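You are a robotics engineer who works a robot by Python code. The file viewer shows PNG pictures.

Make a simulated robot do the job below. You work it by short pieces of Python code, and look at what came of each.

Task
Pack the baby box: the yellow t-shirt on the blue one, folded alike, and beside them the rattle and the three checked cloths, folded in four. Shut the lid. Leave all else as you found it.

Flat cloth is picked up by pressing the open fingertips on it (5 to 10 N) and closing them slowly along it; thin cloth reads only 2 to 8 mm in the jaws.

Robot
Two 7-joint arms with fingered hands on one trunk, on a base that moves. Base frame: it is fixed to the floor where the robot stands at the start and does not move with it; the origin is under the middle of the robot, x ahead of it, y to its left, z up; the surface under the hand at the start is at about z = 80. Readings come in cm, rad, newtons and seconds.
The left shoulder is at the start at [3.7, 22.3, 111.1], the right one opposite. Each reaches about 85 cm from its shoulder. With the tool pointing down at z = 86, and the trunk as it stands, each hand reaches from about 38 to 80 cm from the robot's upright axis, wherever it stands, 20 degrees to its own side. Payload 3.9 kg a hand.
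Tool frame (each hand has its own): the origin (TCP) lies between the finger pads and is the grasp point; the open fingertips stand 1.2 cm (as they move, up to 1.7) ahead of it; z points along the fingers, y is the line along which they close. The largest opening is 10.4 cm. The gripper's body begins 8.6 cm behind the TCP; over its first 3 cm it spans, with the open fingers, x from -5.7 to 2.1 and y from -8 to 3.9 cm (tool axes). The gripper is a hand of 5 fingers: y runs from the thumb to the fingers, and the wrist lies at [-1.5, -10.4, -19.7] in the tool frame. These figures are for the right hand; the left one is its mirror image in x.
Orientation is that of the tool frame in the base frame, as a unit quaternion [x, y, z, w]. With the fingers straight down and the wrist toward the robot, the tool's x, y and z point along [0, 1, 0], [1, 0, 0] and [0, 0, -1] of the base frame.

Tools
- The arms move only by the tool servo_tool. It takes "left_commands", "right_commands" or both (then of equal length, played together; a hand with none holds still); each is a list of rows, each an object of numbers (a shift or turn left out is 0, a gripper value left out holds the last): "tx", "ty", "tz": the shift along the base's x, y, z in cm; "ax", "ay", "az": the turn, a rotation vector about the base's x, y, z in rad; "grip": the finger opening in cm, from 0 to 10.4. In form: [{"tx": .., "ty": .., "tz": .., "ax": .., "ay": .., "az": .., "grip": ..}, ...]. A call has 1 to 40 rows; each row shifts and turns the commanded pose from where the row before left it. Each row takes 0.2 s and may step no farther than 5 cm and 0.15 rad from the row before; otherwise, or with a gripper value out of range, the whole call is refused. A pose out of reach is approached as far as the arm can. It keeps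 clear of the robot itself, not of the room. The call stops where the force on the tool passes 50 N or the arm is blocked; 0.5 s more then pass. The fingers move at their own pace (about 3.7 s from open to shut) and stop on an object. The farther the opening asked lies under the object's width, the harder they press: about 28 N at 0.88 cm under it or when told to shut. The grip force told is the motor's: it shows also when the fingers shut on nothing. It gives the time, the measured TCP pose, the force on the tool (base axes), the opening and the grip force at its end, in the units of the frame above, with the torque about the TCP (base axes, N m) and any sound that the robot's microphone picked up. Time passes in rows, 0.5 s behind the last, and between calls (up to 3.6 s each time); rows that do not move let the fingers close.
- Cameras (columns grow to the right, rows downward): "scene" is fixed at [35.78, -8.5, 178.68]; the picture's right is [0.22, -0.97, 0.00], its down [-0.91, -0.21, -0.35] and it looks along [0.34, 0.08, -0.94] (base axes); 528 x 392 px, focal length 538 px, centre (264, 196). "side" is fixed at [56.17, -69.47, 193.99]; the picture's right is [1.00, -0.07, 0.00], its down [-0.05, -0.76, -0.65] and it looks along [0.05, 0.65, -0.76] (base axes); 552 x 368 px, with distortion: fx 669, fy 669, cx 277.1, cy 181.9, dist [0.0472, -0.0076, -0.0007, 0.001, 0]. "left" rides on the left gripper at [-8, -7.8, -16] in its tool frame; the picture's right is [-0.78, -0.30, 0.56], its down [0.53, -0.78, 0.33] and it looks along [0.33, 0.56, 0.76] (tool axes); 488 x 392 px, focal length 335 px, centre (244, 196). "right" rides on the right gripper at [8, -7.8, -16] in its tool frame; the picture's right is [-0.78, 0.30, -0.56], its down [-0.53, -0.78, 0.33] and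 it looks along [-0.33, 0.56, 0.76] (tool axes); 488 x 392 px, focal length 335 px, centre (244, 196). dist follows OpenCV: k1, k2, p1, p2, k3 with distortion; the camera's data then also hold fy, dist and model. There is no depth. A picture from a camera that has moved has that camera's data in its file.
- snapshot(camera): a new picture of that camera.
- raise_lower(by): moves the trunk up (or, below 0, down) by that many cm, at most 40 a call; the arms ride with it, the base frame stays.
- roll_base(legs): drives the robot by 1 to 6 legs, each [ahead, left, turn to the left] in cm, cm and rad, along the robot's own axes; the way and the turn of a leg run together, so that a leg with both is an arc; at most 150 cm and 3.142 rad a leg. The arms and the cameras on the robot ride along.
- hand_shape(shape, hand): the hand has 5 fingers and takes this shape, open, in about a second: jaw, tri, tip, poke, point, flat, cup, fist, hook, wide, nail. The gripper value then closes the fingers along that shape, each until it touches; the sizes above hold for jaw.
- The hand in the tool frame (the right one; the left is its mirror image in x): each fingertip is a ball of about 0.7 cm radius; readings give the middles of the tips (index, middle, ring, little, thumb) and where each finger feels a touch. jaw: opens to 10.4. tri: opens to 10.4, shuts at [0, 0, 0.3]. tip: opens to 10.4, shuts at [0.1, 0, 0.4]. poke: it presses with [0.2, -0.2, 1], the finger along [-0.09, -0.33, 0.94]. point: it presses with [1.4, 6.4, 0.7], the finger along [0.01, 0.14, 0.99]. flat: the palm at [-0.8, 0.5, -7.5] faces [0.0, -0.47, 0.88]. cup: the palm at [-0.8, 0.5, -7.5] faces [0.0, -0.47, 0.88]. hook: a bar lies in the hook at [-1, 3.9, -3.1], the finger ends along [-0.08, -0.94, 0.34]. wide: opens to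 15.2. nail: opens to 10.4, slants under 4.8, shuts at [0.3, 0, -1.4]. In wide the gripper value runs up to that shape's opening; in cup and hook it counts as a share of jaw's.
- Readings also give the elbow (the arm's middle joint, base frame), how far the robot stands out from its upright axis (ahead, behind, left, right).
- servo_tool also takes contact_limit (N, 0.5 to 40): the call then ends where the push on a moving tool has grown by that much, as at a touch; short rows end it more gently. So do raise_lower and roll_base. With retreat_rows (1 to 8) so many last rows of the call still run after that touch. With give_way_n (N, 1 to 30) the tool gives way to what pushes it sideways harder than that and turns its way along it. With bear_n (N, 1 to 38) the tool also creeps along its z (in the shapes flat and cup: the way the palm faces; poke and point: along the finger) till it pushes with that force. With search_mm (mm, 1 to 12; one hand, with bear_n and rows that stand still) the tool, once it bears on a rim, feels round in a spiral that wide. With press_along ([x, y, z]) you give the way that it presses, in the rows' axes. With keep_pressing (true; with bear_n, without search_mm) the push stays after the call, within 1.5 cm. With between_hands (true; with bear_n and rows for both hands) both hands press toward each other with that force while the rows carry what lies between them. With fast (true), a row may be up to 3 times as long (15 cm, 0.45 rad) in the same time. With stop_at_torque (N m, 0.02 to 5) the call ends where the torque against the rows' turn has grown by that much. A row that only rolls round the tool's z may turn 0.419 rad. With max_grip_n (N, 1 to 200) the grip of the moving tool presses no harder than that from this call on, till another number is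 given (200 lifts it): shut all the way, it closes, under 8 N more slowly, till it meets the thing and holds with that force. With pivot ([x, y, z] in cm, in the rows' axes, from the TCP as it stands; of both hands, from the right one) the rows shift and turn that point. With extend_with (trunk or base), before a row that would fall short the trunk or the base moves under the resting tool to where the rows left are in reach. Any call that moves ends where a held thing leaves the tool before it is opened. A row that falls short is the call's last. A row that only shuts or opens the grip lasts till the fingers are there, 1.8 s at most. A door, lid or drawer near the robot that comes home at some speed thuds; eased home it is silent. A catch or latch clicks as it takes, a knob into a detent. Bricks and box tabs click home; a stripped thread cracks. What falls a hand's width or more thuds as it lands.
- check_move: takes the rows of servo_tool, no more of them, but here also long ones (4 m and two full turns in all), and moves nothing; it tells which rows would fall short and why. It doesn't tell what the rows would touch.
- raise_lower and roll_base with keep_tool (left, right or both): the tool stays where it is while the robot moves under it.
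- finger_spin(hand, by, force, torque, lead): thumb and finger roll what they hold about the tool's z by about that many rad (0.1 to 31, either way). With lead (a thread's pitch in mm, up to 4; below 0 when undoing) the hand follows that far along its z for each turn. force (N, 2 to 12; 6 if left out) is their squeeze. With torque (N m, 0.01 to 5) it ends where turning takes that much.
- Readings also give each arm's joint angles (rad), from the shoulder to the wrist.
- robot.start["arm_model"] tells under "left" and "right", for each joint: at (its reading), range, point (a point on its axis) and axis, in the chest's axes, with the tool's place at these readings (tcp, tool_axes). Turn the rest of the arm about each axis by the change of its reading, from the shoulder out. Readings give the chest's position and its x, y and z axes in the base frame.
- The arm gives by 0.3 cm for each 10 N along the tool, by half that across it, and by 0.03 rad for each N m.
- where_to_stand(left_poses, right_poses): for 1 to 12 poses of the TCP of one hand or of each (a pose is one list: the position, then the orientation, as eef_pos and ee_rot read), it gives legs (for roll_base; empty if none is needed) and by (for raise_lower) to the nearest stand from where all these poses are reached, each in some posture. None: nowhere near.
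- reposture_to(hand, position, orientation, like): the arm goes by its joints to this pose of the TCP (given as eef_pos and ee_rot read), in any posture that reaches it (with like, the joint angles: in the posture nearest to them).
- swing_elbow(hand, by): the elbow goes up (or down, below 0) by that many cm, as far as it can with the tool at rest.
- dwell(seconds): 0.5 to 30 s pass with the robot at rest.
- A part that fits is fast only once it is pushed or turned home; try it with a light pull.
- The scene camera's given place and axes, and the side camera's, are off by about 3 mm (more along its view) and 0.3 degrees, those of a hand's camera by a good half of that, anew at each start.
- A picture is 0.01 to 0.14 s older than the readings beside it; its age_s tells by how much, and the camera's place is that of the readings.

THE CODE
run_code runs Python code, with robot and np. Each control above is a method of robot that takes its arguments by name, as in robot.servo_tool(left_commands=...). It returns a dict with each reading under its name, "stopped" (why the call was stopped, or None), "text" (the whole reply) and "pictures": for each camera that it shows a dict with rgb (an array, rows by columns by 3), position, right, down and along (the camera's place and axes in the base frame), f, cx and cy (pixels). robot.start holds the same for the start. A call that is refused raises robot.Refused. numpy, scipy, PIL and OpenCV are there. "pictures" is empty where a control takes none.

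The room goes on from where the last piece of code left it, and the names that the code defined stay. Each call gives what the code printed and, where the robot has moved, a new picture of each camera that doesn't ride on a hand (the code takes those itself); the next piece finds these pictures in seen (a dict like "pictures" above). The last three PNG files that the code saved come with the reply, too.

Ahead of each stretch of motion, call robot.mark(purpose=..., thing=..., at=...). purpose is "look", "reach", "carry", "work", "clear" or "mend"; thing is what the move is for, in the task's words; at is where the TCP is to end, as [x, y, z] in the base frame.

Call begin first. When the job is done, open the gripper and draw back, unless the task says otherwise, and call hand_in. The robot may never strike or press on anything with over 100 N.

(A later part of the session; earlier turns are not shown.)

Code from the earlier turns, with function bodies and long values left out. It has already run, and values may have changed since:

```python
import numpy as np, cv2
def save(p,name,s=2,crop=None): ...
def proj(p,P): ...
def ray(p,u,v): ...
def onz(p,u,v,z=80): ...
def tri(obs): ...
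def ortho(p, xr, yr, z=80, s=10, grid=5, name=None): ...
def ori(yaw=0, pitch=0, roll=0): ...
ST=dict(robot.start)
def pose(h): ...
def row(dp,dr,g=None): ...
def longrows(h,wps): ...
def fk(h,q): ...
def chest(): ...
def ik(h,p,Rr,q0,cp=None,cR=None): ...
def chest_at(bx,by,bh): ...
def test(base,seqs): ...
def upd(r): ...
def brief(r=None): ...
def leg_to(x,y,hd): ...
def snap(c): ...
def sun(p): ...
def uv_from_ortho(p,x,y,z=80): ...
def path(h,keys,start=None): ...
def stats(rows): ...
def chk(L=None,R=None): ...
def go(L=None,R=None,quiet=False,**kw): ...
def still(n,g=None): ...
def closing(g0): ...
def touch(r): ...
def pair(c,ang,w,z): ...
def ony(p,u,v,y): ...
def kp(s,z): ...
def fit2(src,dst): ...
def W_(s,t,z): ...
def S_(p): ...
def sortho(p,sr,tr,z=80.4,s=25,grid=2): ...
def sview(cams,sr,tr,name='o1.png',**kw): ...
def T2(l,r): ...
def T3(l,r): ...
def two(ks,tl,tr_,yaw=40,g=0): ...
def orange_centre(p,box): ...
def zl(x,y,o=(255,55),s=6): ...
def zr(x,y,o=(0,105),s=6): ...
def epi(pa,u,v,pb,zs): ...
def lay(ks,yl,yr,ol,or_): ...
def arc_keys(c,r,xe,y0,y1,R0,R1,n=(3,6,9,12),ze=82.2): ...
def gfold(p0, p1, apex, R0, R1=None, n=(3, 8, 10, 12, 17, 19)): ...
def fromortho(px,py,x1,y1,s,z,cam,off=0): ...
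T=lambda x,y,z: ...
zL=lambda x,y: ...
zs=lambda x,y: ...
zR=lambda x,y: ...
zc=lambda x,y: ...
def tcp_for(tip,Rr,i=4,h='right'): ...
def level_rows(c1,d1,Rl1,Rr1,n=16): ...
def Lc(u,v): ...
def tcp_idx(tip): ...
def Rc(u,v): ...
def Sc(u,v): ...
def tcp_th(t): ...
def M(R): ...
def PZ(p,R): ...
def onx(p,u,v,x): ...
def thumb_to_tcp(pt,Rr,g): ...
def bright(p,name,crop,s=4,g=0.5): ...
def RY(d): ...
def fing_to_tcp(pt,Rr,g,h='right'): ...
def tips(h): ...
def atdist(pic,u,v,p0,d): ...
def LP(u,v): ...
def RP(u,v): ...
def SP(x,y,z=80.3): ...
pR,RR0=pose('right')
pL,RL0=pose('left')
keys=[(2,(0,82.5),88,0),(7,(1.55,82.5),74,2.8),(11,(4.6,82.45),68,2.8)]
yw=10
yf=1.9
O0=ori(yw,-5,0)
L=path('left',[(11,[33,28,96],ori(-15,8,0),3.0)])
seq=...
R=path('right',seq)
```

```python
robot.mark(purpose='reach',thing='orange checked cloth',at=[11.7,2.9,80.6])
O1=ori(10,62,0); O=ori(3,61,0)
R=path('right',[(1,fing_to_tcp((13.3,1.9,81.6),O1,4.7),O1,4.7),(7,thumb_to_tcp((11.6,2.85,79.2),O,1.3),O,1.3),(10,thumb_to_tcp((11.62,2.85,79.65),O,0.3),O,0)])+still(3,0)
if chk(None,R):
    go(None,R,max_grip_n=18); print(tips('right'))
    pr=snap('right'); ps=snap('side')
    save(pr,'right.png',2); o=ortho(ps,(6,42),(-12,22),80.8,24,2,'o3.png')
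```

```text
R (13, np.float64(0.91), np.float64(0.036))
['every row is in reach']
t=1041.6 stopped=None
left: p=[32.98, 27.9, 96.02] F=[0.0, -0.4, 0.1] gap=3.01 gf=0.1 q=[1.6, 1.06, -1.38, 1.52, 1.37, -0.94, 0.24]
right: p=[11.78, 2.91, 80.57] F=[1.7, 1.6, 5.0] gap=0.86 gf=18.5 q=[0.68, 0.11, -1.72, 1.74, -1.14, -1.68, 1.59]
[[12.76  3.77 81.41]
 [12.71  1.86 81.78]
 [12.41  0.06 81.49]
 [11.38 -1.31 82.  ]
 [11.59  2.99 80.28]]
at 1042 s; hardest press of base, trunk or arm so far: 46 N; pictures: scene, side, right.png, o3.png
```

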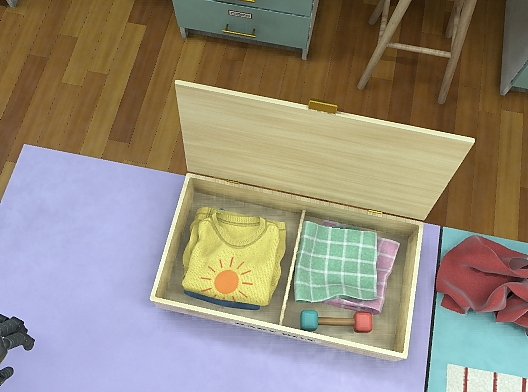

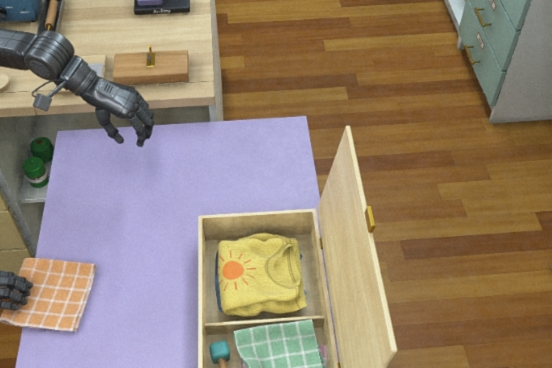

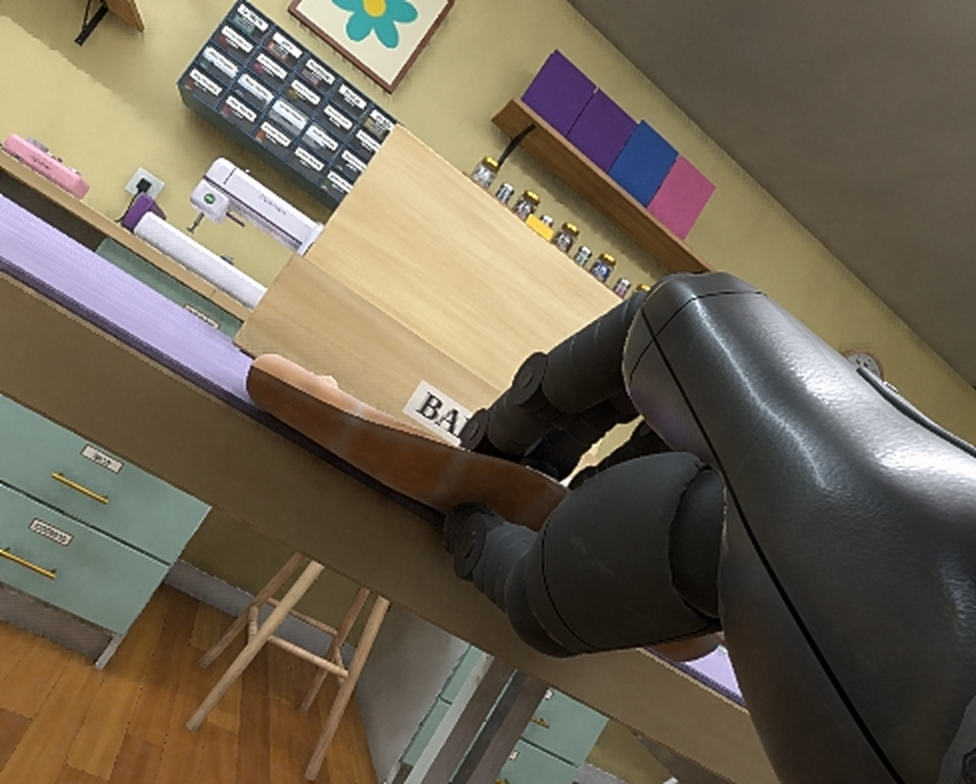

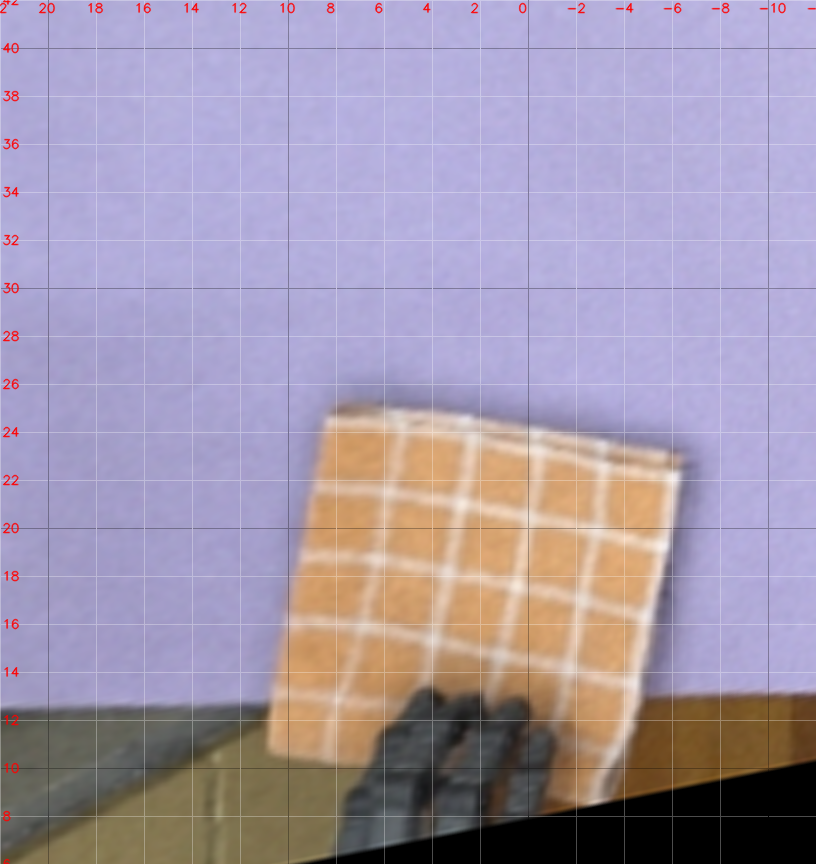

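```python
robot.mark(purpose='carry',thing='orange checked cloth',at=[60.3,-14.3,86])
R=path('right',[(3,[12.4,2.9,84.3],ori(4,52,0),0),(7,[17,1.5,91],ori(8,30,0),0),(12,[24,-6,98.5],ori(35,10,0),0),(20,[31.4,-21,104],ori(88,0,0),0)])
if chk(None,R):
    go(None,R)
    pr=snap('right'); save(pr,'right0.png',2)
    if ST['stopped'] is None:
        upd(robot.roll_base(legs=[leg_to(-3.5,-12,0.145)]))
        brief(); print(ST['robot x, y, heading'],ST['left_elbow'],ST['right_elbow'])
        pr=snap('right'); pc=snap('scene')
        save(pr,'right.png',2); save(pc,'scene.png',4,(260,150,480,370))
```

```text
R (20, np.float64(2.77), np.float64(0.118))
['every row is in reach']
t=1046.0 stopped=None
left: p=[33.01, 27.92, 95.99] F=[0.0, -0.3, 0.0] gap=3.01 gf=0.1 q=[1.6, 1.06, -1.38, 1.52, 1.37, -0.94, 0.24]
right: p=[31.46, -21.06, 103.78] F=[0.9, 1.8, 0.6] gap=0.66 gf=17.9 q=[1.54, 0.32, -0.62, 0.89, 1.44, -1.84, -0.99]
t=1049.4 stopped=None
left: p=[52.86, 30.73, 96.04] F=[-0.1, 0.0, -0.3] gap=3.01 gf=0.0 q=[1.6, 1.06, -1.38, 1.52, 1.36, -0.94, 0.24]
right: p=[58.35, -17.91, 103.81] F=[0.7, 2.1, 1.1] gap=0.33 gf=18.2 q=[1.54, 0.32, -0.63, 0.9, 1.44, -1.84, -0.98]
[-3.22, -11.76, 0.144] [10.8, 40.8, 110.4] [36.3, -37.8, 108.7]
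at 1050 s; hardest press of base, trunk or arm so far: 46 N; pictures: scene, side, right0.png, right.png, scene.png
```

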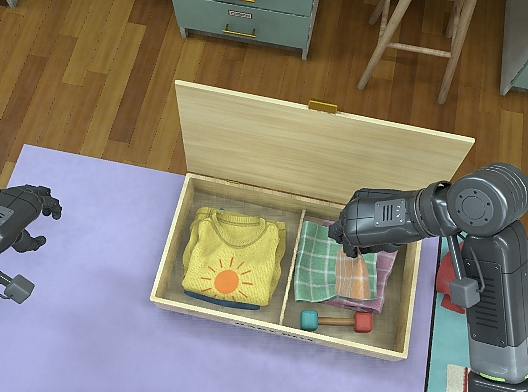

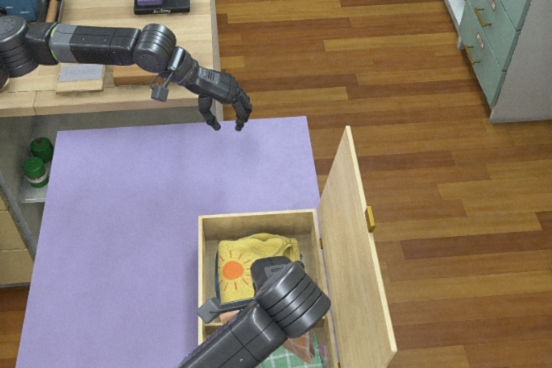

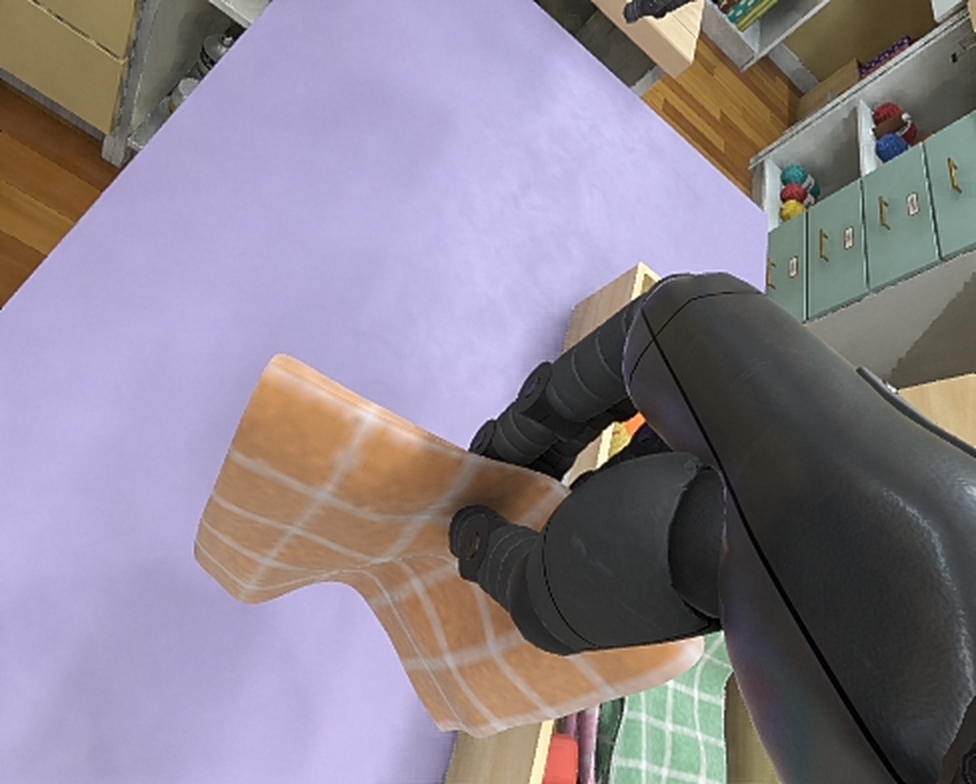

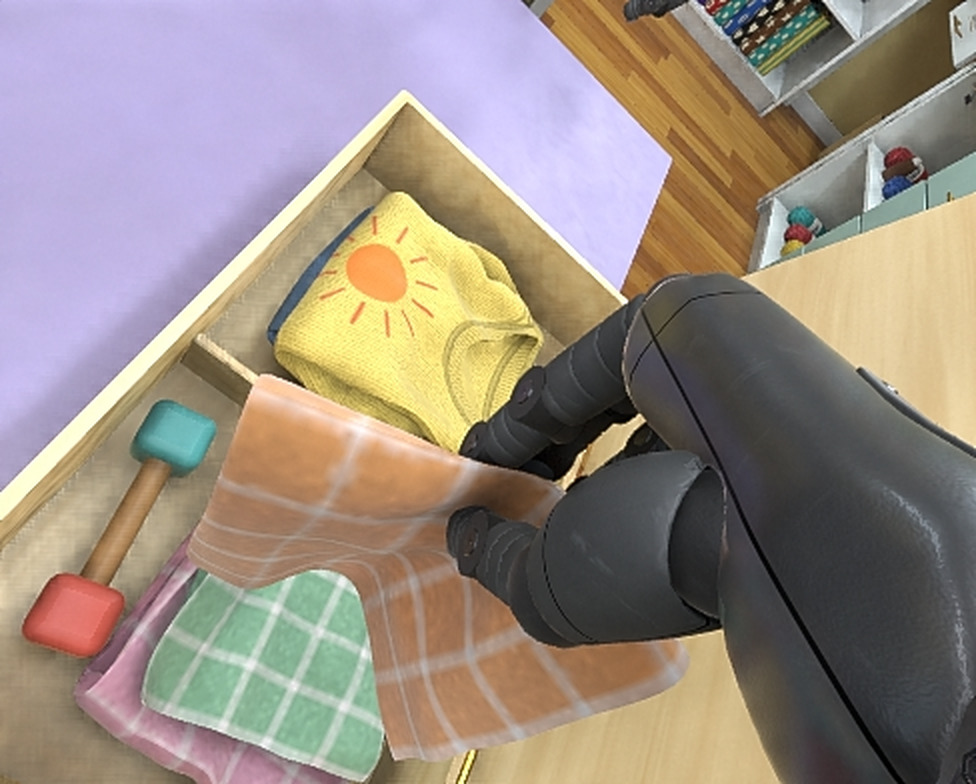

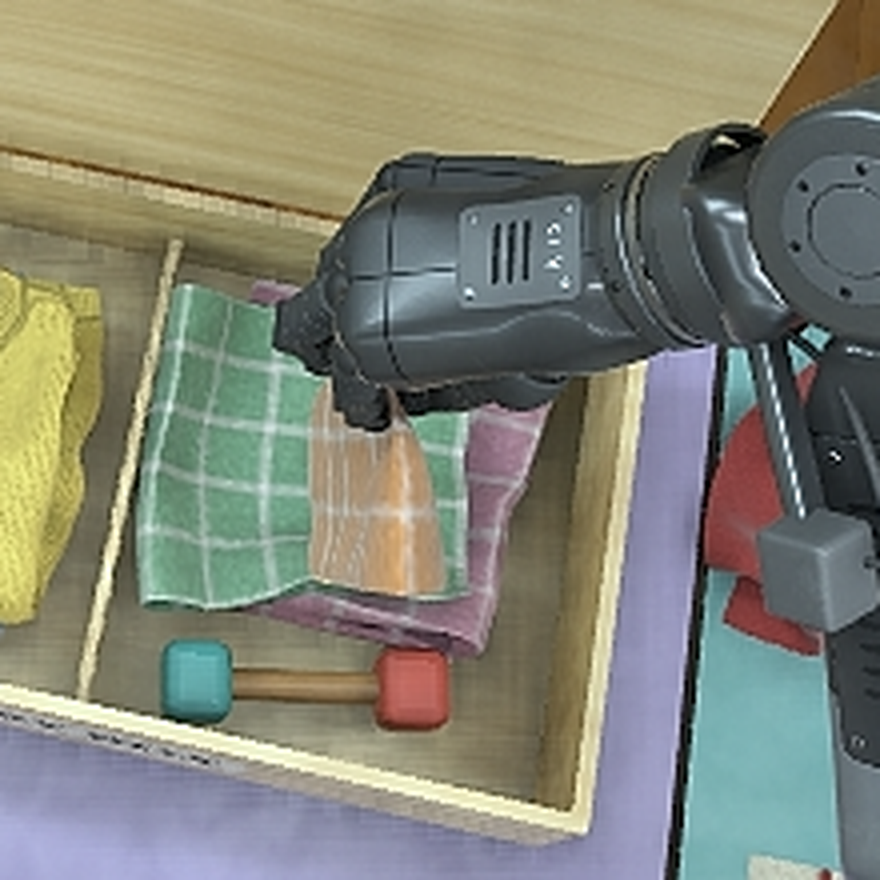

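```python
p,_=pose('right')
def atdist2(pic,u,v,p0,d):
    dd=np.array(pic['along'])+np.array(pic['right'])*(u-pic['cx'])/pic['f']+np.array(pic['down'])*(v-pic['cy'])/pic['f']; dd/=np.linalg.norm(dd)
    o=np.array(pic['position']); b=dd@(o-p0); c=(o-p0)@(o-p0)-d*d; s=np.sqrt(max(b*b-c,0))
    return (o+dd*(-b-s)-p0).round(1),(o+dd*(-b+s)-p0).round(1)
print('crest near',atdist2(pr,131,188.5,p,7.8),'crest far',atdist2(pr,344,335,p,7.6))
print('hem near',atdist(pr,94,274,p,14.2)-p,'near2',atdist(pr,122,293,p,13.2)-p,'mid',atdist(pr,172,287,p,12.4)-p,'far',atdist(pr,196,380,p,14.2)-p)
print(tri([(pr,131,188.5),(pc,260+440/4,150+592/4)])[0]-p, tri([(pr,94,274),(pc,260+310/4,150+578/4)])[0]-p)
o=ortho(pc,(44,72),(-32,-4),83.5,28,2,'o2.png')
print('green hem z',tri([(pr,143/2,700/2),(pc,260+467/4,150+597/4)]),'green crest',tri([(pc,260+180/4,150+287/4),(ps,313,320)]))
```

```text
crest near (array([-7.1, -1.9,  2.8]), array([-7. ,  1.1, -3.2])) crest far (array([ 2.9, -3.2,  6.3]), array([ 7.3, -0.8,  1.9]))
hem near [ -4.95  -1.89 -13.21] near2 [ -2.25  -2.09 -12.81] mid [  1.05   0.51 -12.31] far [  6.45  -4.79 -11.71]
[-7.23 -1.69  2.28] [ -3.74   0.18 -21.3 ]
green hem z (array([ 56.51, -24.64,  81.04]), [array([-3.3, -0.6]), array([-0.2, -1.6])]) green crest (array([66.84, -9.14, 84.11]), [array([-0.1, -0.7]), array([-0.6,  0.4])])
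at 1050 s; hardest press of base, trunk or arm so far: 46 N; pictures: o2.png
```

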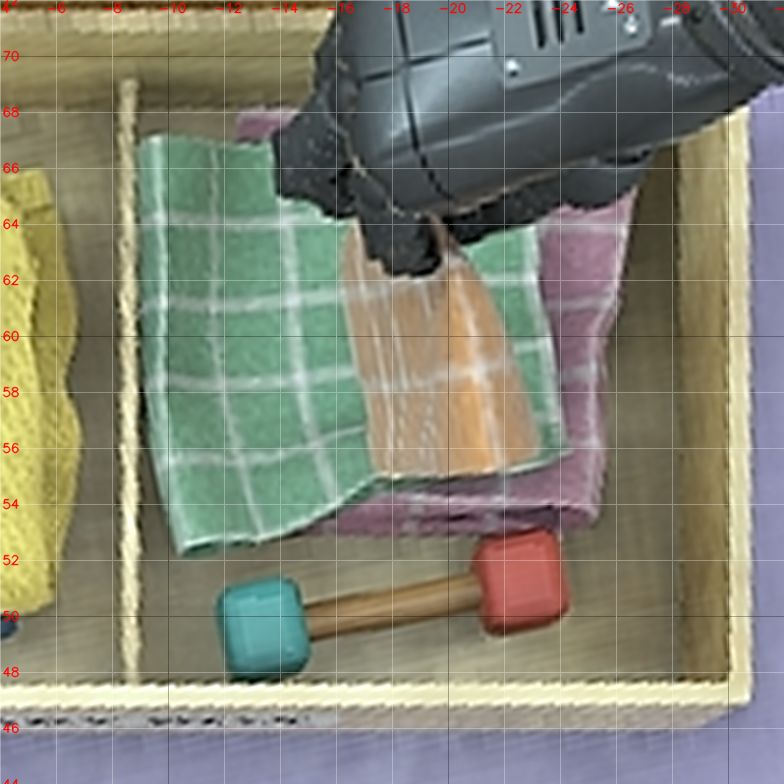

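```python
Y=93
R=path('right',[(4,[60.3,-22,100],ori(Y,-2,0),0),(7,[60.3,-26.2,98.3],ori(Y,-6,0),0),(9,[60.3,-26.5,96.4],ori(Y,-9,0),0),(11,[60.3,-24.5,95.4],ori(Y,-12,0),0),(14,[60.3,-21.5,94.0],ori(Y,-16,0),0),(17,[60.3,-18.7,91.7],ori(Y,-20,0),0)])
if chk(None,R):
    go(None,R)
    pr=snap('right'); pc=snap('scene')
    save(pr,'right.png',2); save(pc,'scene.png',4,(260,150,480,370))
```

```text
R (17, np.float64(1.77), np.float64(0.026))
['every row is in reach']
t=1055.1 stopped=None
left: p=[52.89, 30.77, 96.02] F=[0.0, -0.3, 0.0] gap=3.01 gf=0.1 q=[1.6, 1.06, -1.38, 1.52, 1.36, -0.94, 0.24]
right: p=[60.27, -18.64, 91.63] F=[0.9, 1.2, 1.1] gap=0.33 gf=17.3 q=[1.43, 0.26, -0.81, 0.86, 1.18, -1.75, -1.01]
at 1055 s; hardest press of base, trunk or arm so far: 46 N; pictures: scene, side, right.png, scene.png
```

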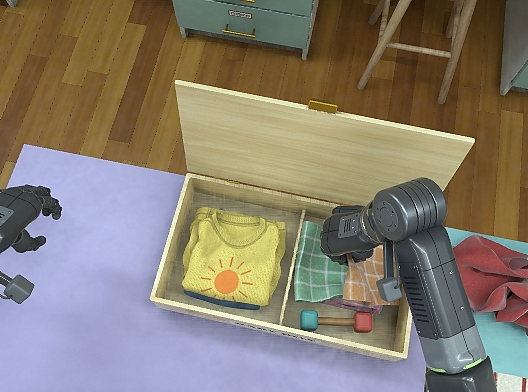

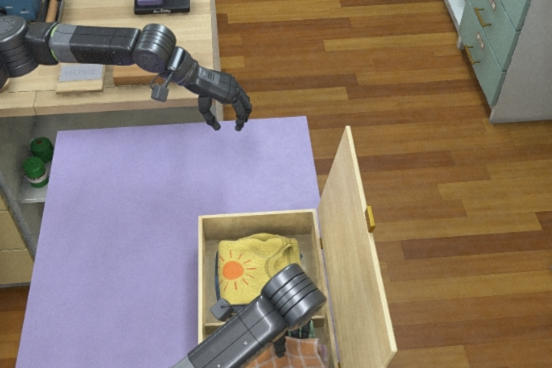

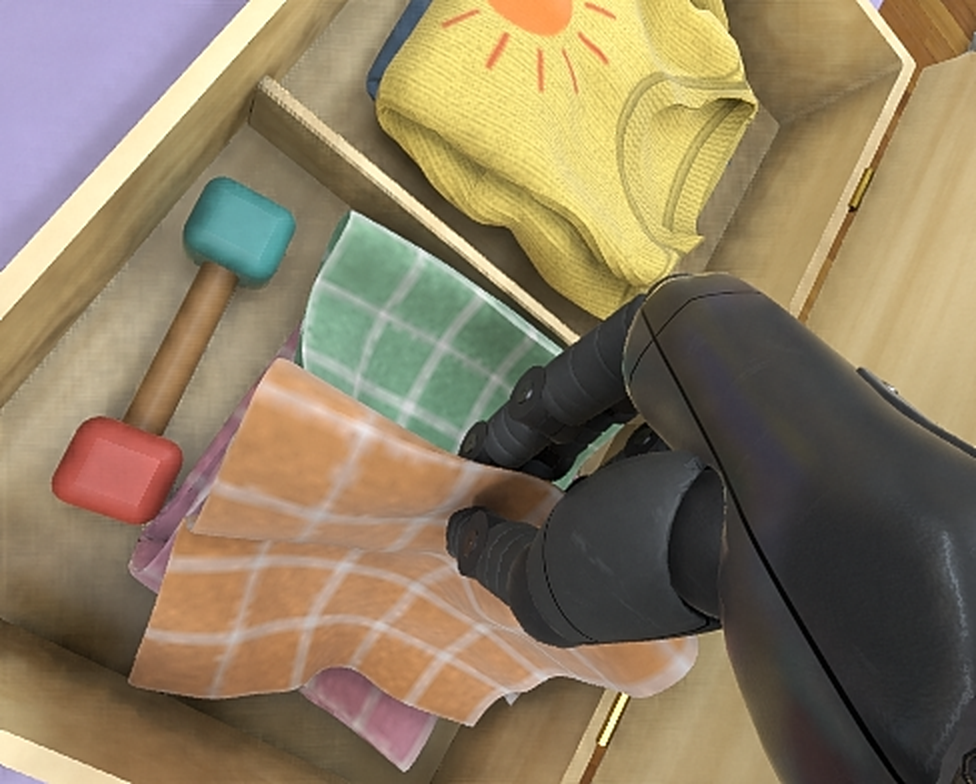

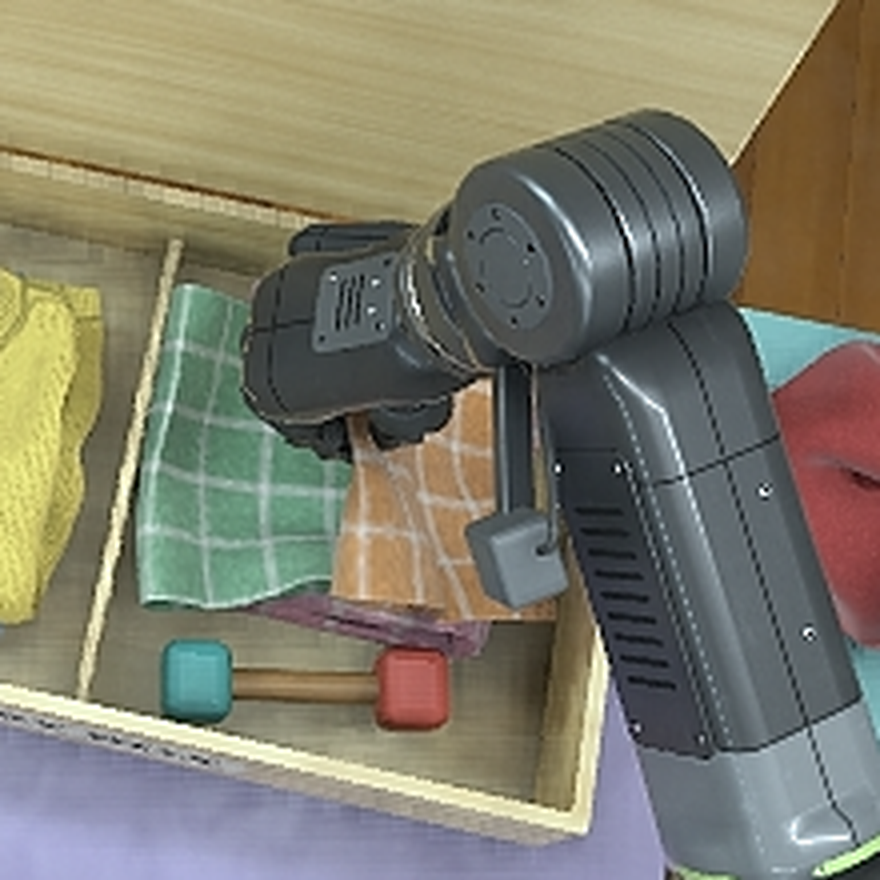

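```python
R=path('right',[(3,[60.2,-16,88.5],ori(Y,-21,0),0),(6,[60.0,-13.8,85.8],ori(Y-2,-22,0),0)])
if chk(None,R):
    go(None,R,contact_limit=6)
    pr=snap('right'); pc=snap('scene')
    save(pr,'right.png',2); o=ortho(pr,(44,72),(-32,-4),83.8,28,2,'o1.png')
```

```text
R (6, np.float64(1.43), np.float64(0.013))
['every row is in reach']
t=1058.6 stopped=None
left: p=[52.9, 30.76, 96.02] F=[-0.2, -0.2, -0.1] gap=3.01 gf=0.1 q=[1.61, 1.06, -1.38, 1.52, 1.36, -0.94, 0.24]
right: p=[60.05, -13.84, 85.83] F=[0.8, 1.5, 0.5] gap=0.33 gf=18.1 q=[1.38, 0.14, -0.86, 0.75, 1.1, -1.63, -0.98]
at 1059 s; hardest press of base, trunk or arm so far: 46 N; pictures: scene, side, right.png, o1.png
```

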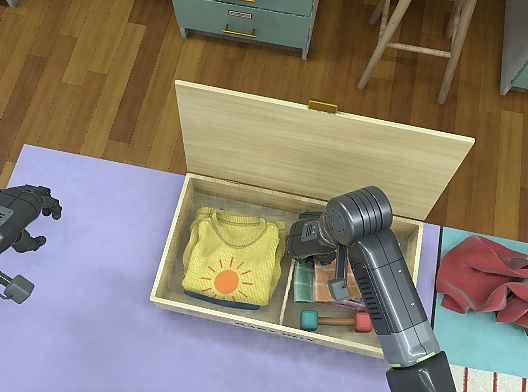

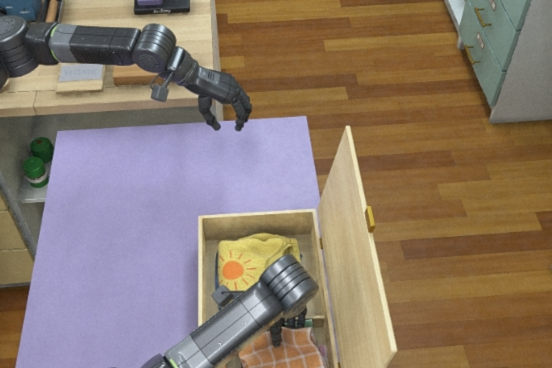

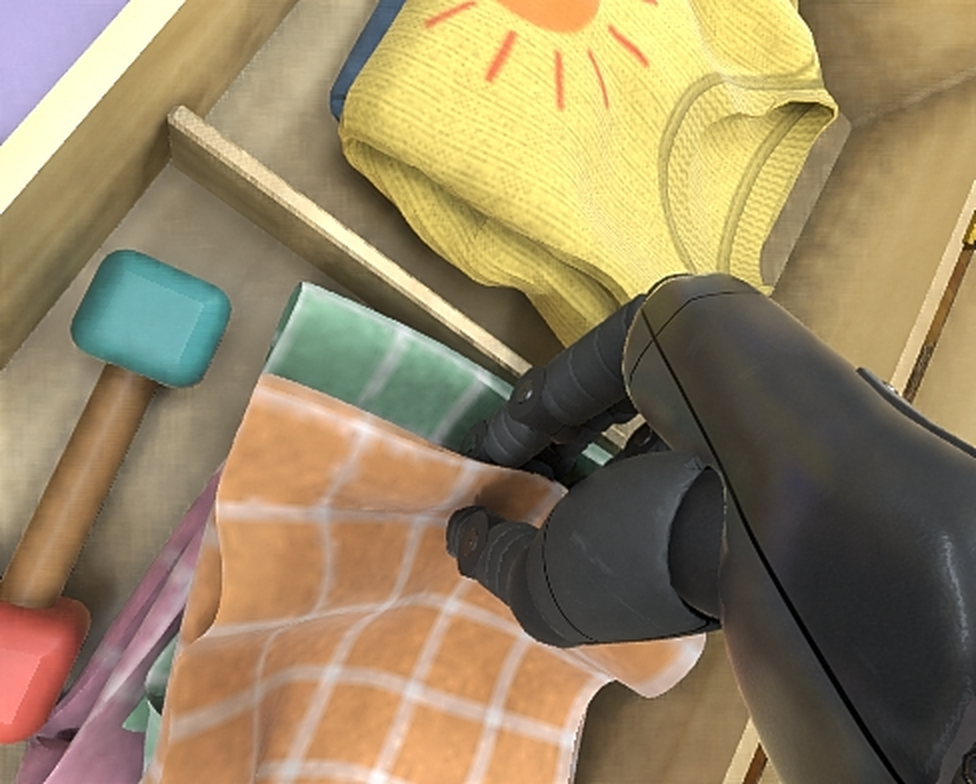

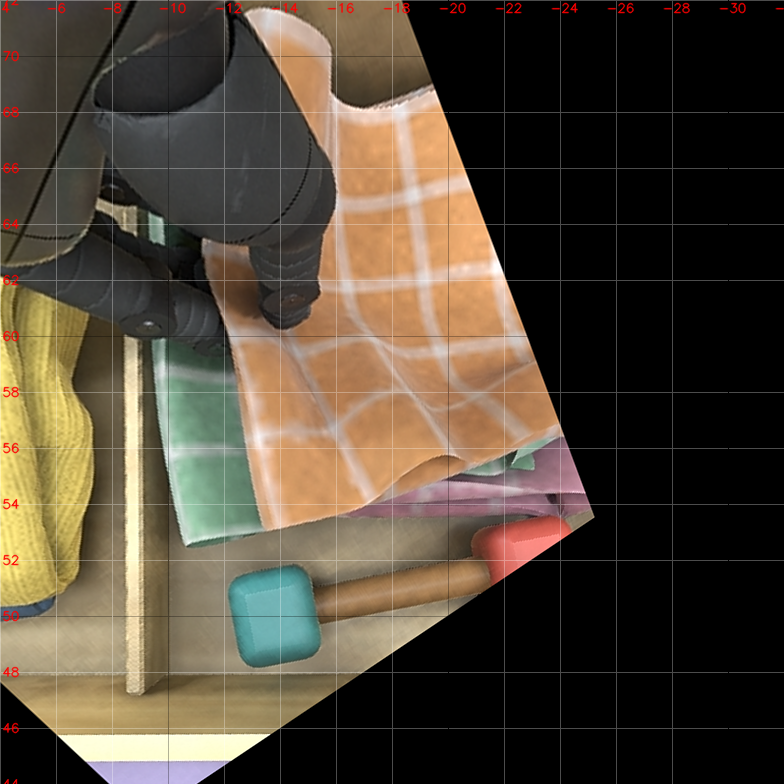

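```python
R=path('right',[(3,[59.7,-12.7,85.9],ori(Y+3,-22,0),0)])
go(None,R,quiet=True)
robot.mark(purpose='clear',thing='orange checked cloth',at=[52,-16,100])
R=path('right',[(4,[59.7,-11.4,86.5],ori(96,-10,0),2.2),(8,[59.7,-8.7,87.0],ori(95,8,0),2.2),(10,[59.5,-8.2,89],ori(92,10,0),2.4),(18,[51,-17,101],ori(45,14,0),3.0)])
if chk(None,R):
    go(None,R)
    pr=snap('right'); ps=snap('side'); pc=snap('scene')
    save(pr,'right.png',2); save(pc,'scene.png',4,(260,150,480,370))
    o=ortho(pr,(44,72),(-32,-4),84.5,28,2,'o1.png')
```

```text
R (18, np.float64(3.26), np.float64(0.103))
['every row is in reach']
t=1064.1 stopped=None
left: p=[52.93, 30.74, 95.99] F=[-0.2, -0.2, 0.0] gap=3.01 gf=0.1 q=[1.61, 1.06, -1.38, 1.52, 1.36, -0.94, 0.24]
right: p=[50.98, -17.0, 100.98] F=[0.8, 2.0, 0.9] gap=3.06 gf=0.1 q=[1.04, 0.58, -0.47, 1.97, 1.0, -1.52, 0.22]
at 1064 s; hardest press of base, trunk or arm so far: 46 N; pictures: scene, side, right.png, scene.png, o1.png
```

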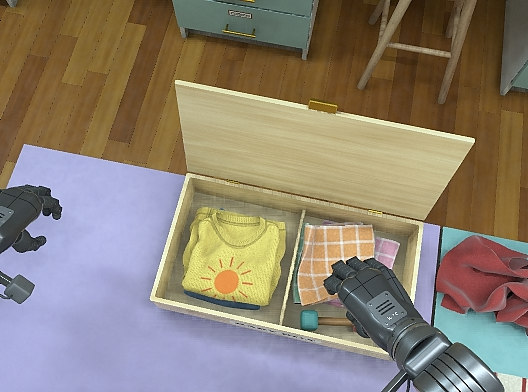

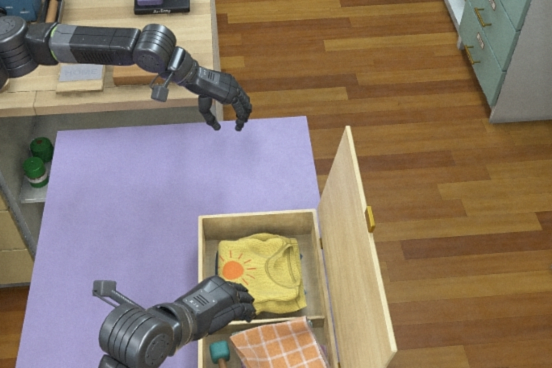

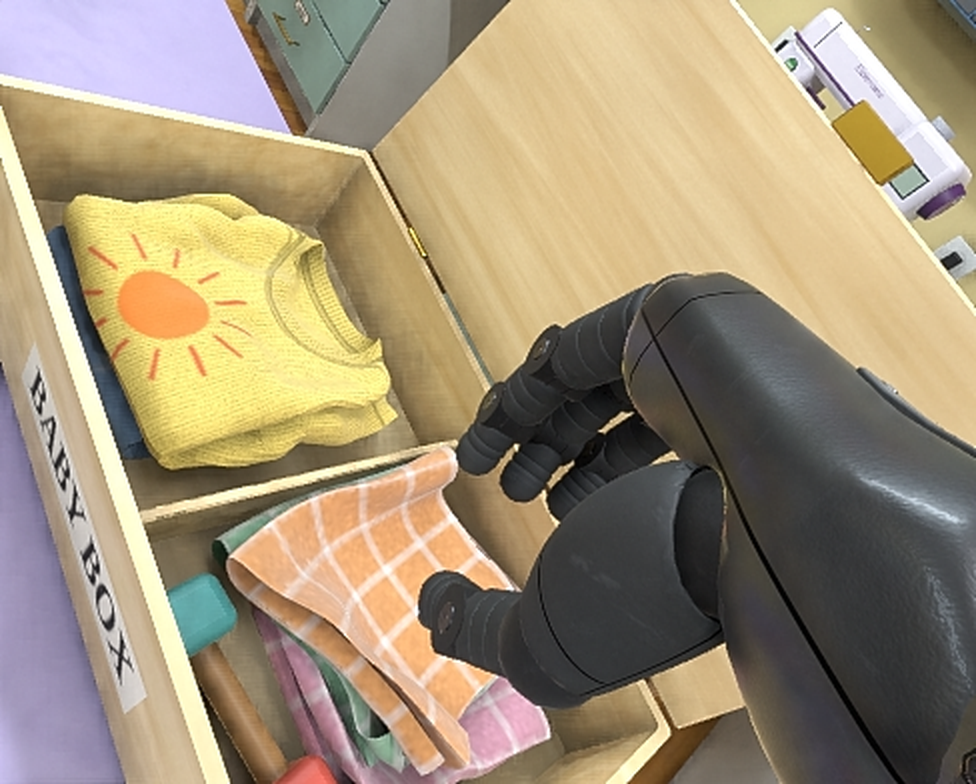

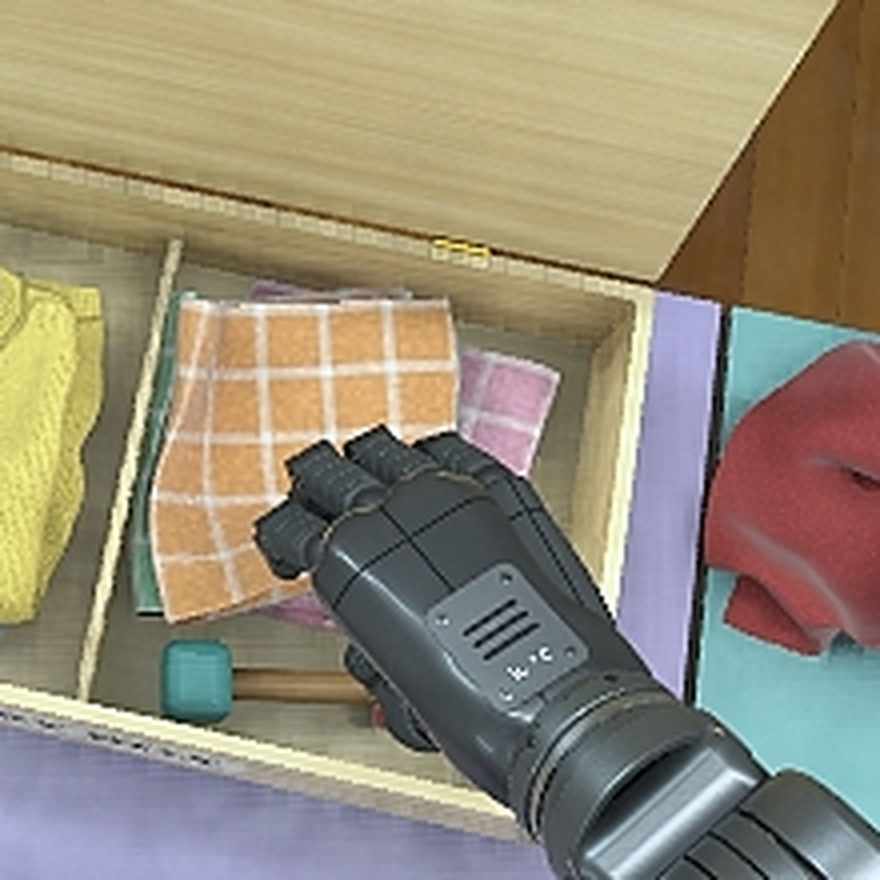

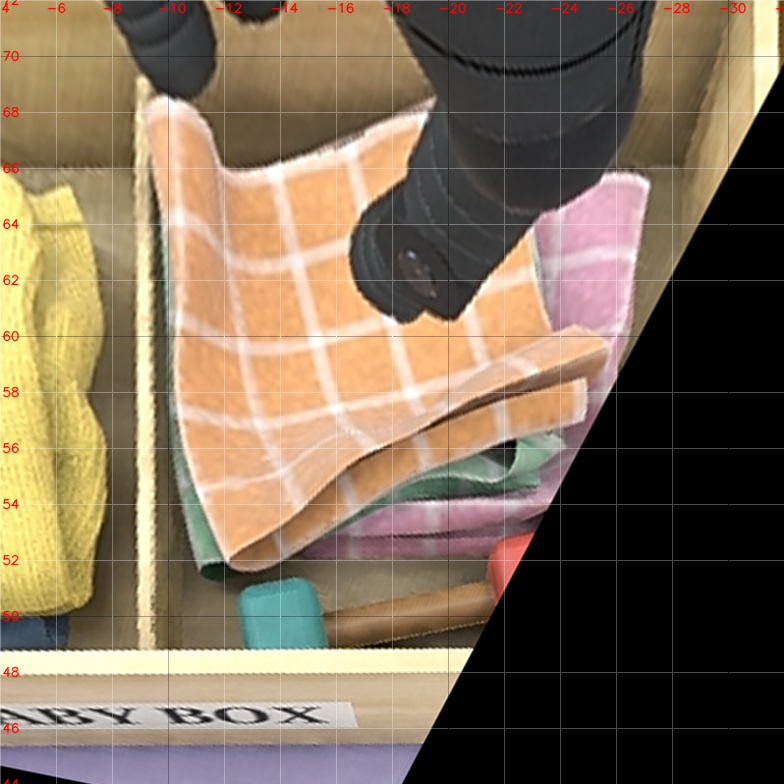

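```python
print('crest near',tri([(pr,230/2,565/2),(ps,231,338.5),(pc,260+168/4,150+620/4)]))
print('crest far',tri([(pr,452/2,450/2),(pc,260+185/4,150+302/4)]))
save(pc,'scene.png',10,(295,85,355,125)); save(ps,'side.png',10,(345,190,400,250)); save(pr,'right.png',8,(400,35,488,110))
```

```text
crest near (array([ 51.84, -11.97,  84.21]), [array([-2.9, -4. ]), array([-0.1,  0.8]), array([ 1.9, -0.5])])
crest far (array([65.3 , -9.99, 87.25]), [array([-3.3, -2.9]), array([ 2.9, -0.7])])
at 1064 s; hardest press of base, trunk or arm so far: 46 N; pictures: scene.png, side.png, right.png
```

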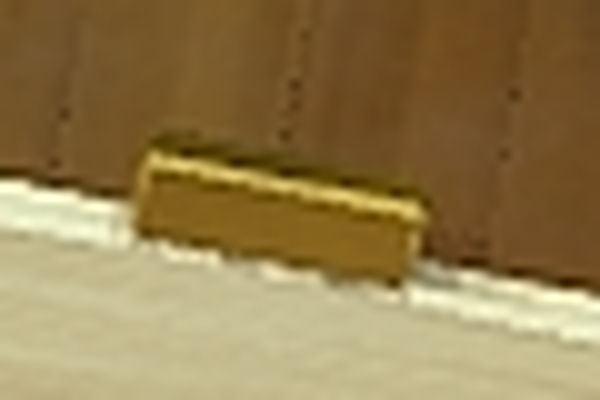

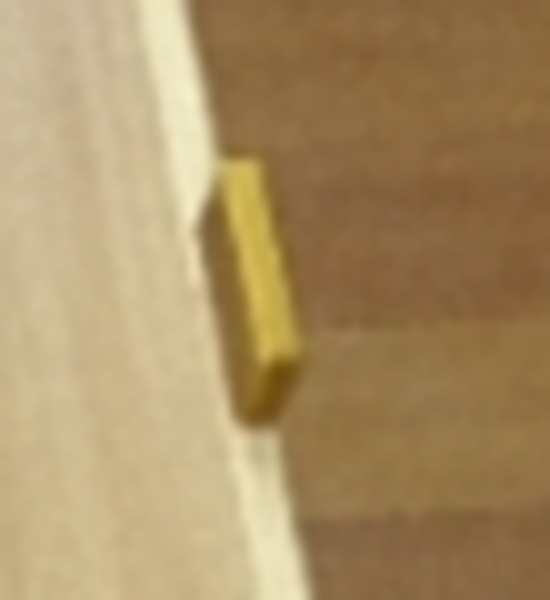

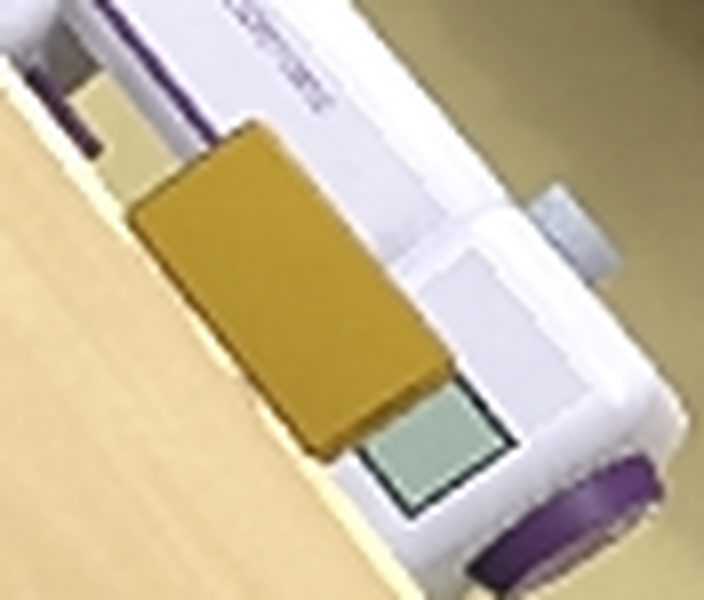

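```python
def C(u,v): return (pc,295+u/10-0.5,85+v/10-0.5)
def S(u,v): return (ps,345+u/10-0.5,190+v/10-0.5)
def Rr8(u,v): return (pr,400+u/8-0.5,35+v/8-0.5)
T={}
for nm,a_,b_,c_ in (('lb',(135,238),(197,232),(128,213)),('lt',(147,163),(220,163),(250,123)),('rt',(418,220),(262,365),(440,365)),('rb',(405,290),(240,425),(312,455))):
    T[nm],e=tri([C(*a_),S(*b_),Rr8(*c_)]); print(nm,T[nm],np.abs(e).max().round(1), tri([C(*a_),S(*b_)])[0])
print('outer',tri([C(152,150),S(258,160)])[0],tri([C(428,208),S(302,358)])[0])
save(pc,'scene.png',5,(140,160,300,330)); save(ps,'side.png',5,(185,195,345,368)); save(pr,'right.png',4,(0,20,260,280))
```

```text
lb [ 74.18  -6.3  111.86] 1.6 [ 74.21  -6.12 111.68]
lt [ 74.43  -6.26 113.43] 2.3 [ 74.41  -6.11 113.4 ]
rt [ 74.43 -10.08 113.37] 1.9 [ 74.44  -9.93 113.27]
rb [ 74.22 -10.11 111.86] 1.9 [ 74.23  -9.96 111.78]
outer [ 74.9   -6.07 113.21] [ 74.89  -9.95 113.24]
at 1064 s; hardest press of base, trunk or arm so far: 46 N; pictures: scene.png, side.png, right.png
```

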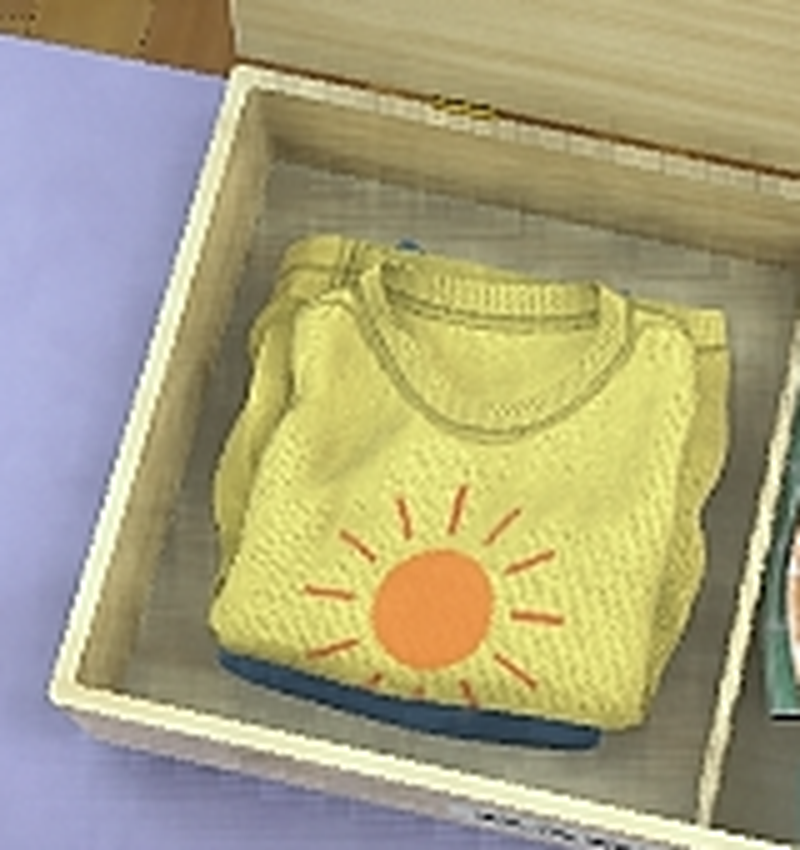

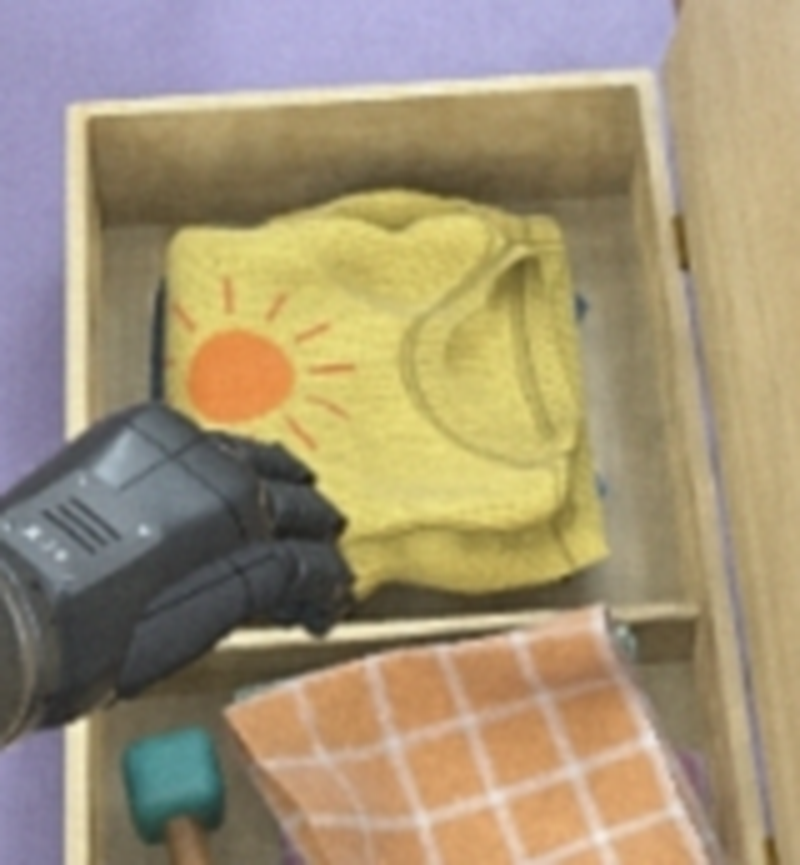

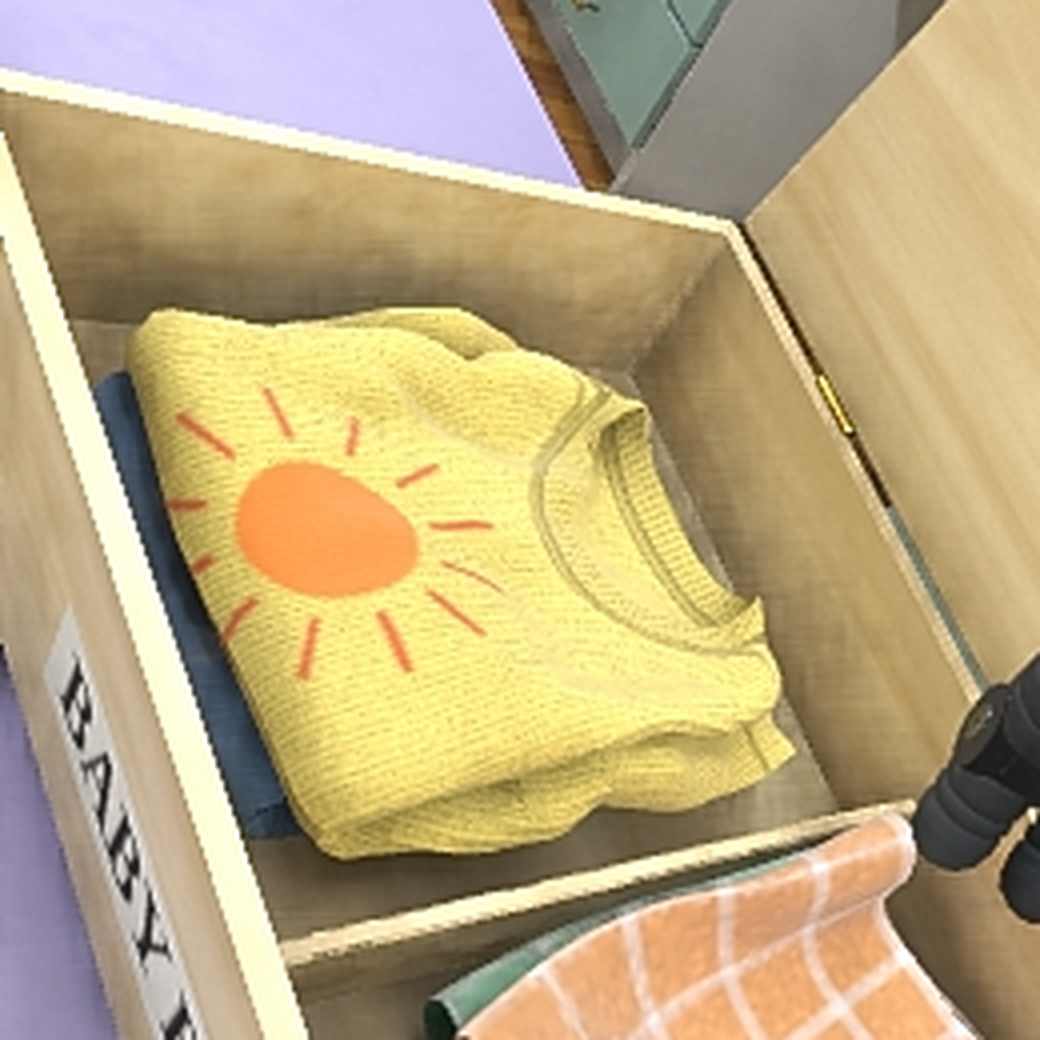

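```python
def C5(u,v): return (pc,140+u/5-0.5,160+v/5-0.5)
def S5(u,v): return (ps,185+u/5-0.5,195+v/5-0.5)
def R4(u,v): return (pr,u/4-0.5,20+v/4-0.5)
print('hinge L',tri([C5(465,108),S5(682,240),R4(835,403)]))
print('hinge R',tri([(pc,375,211.5),(ps,338.5,363.5)]))
print('front-left rim',tri([C5(52,697),S5(67,105)]))
print('back-left rim',tri([C5(236,66),S5(652,70),R4(735,220)]))
print('orange crest far',tri([S5(600,606),R4(898,815),(pc,260+183/4,150+302/4)]))
print('orange crest near',tri([S5(225,710),(pr,115,282),(pc,260+168/4,150+620/4)]))
print('orange x-ing',tri([S5(398,745),(pr,352/2,598/2),(pc,260+215/4,150+500/4)]))
print('yellow top',tri([C5(432,608),S5(240,375),R4(325,528)]))
```

```text
hinge L (array([69.88,  4.86, 88.72]), [array([1.3, 0. ]), array([0.5, 0. ]), array([-1.5, -1.4])])
hinge R (array([ 69.59, -20.6 ,  89.8 ]), [array([-0.2, -1.1]), array([-1. ,  0.6])])
front-left rim (array([46.19, 13.39, 88.43]), [array([0.1, 0.8]), array([ 0.6, -0.3])])
back-left rim (array([69.67, 13.34, 88.64]), [array([1.4, 0. ]), array([ 0.7, -0.1]), array([-1.8, -1.5])])
orange crest far (array([65.24, -9.8 , 87.19]), [array([ 0. , -0.1]), array([-2.6, -2.2]), array([ 2.2, -0.5])])
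orange crest near (array([ 51.64, -11.97,  84.83]), [array([0.1, 1.2]), array([-2.4, -5.4]), array([2. , 0.1])])
orange x-ing (array([ 57.53, -13.98,  84.18]), [array([-0.9,  4.2]), array([ -6.1, -18.3]), array([7.6, 0.6])])
yellow top (array([52.65,  2.03, 85.29]), [array([ 0.8, -0.1]), array([0.6, 0.5]), array([-2.1, -2. ])])
at 1064 s; hardest press of base, trunk or arm so far: 46 N; pictures: none, as the robot has not moved
```

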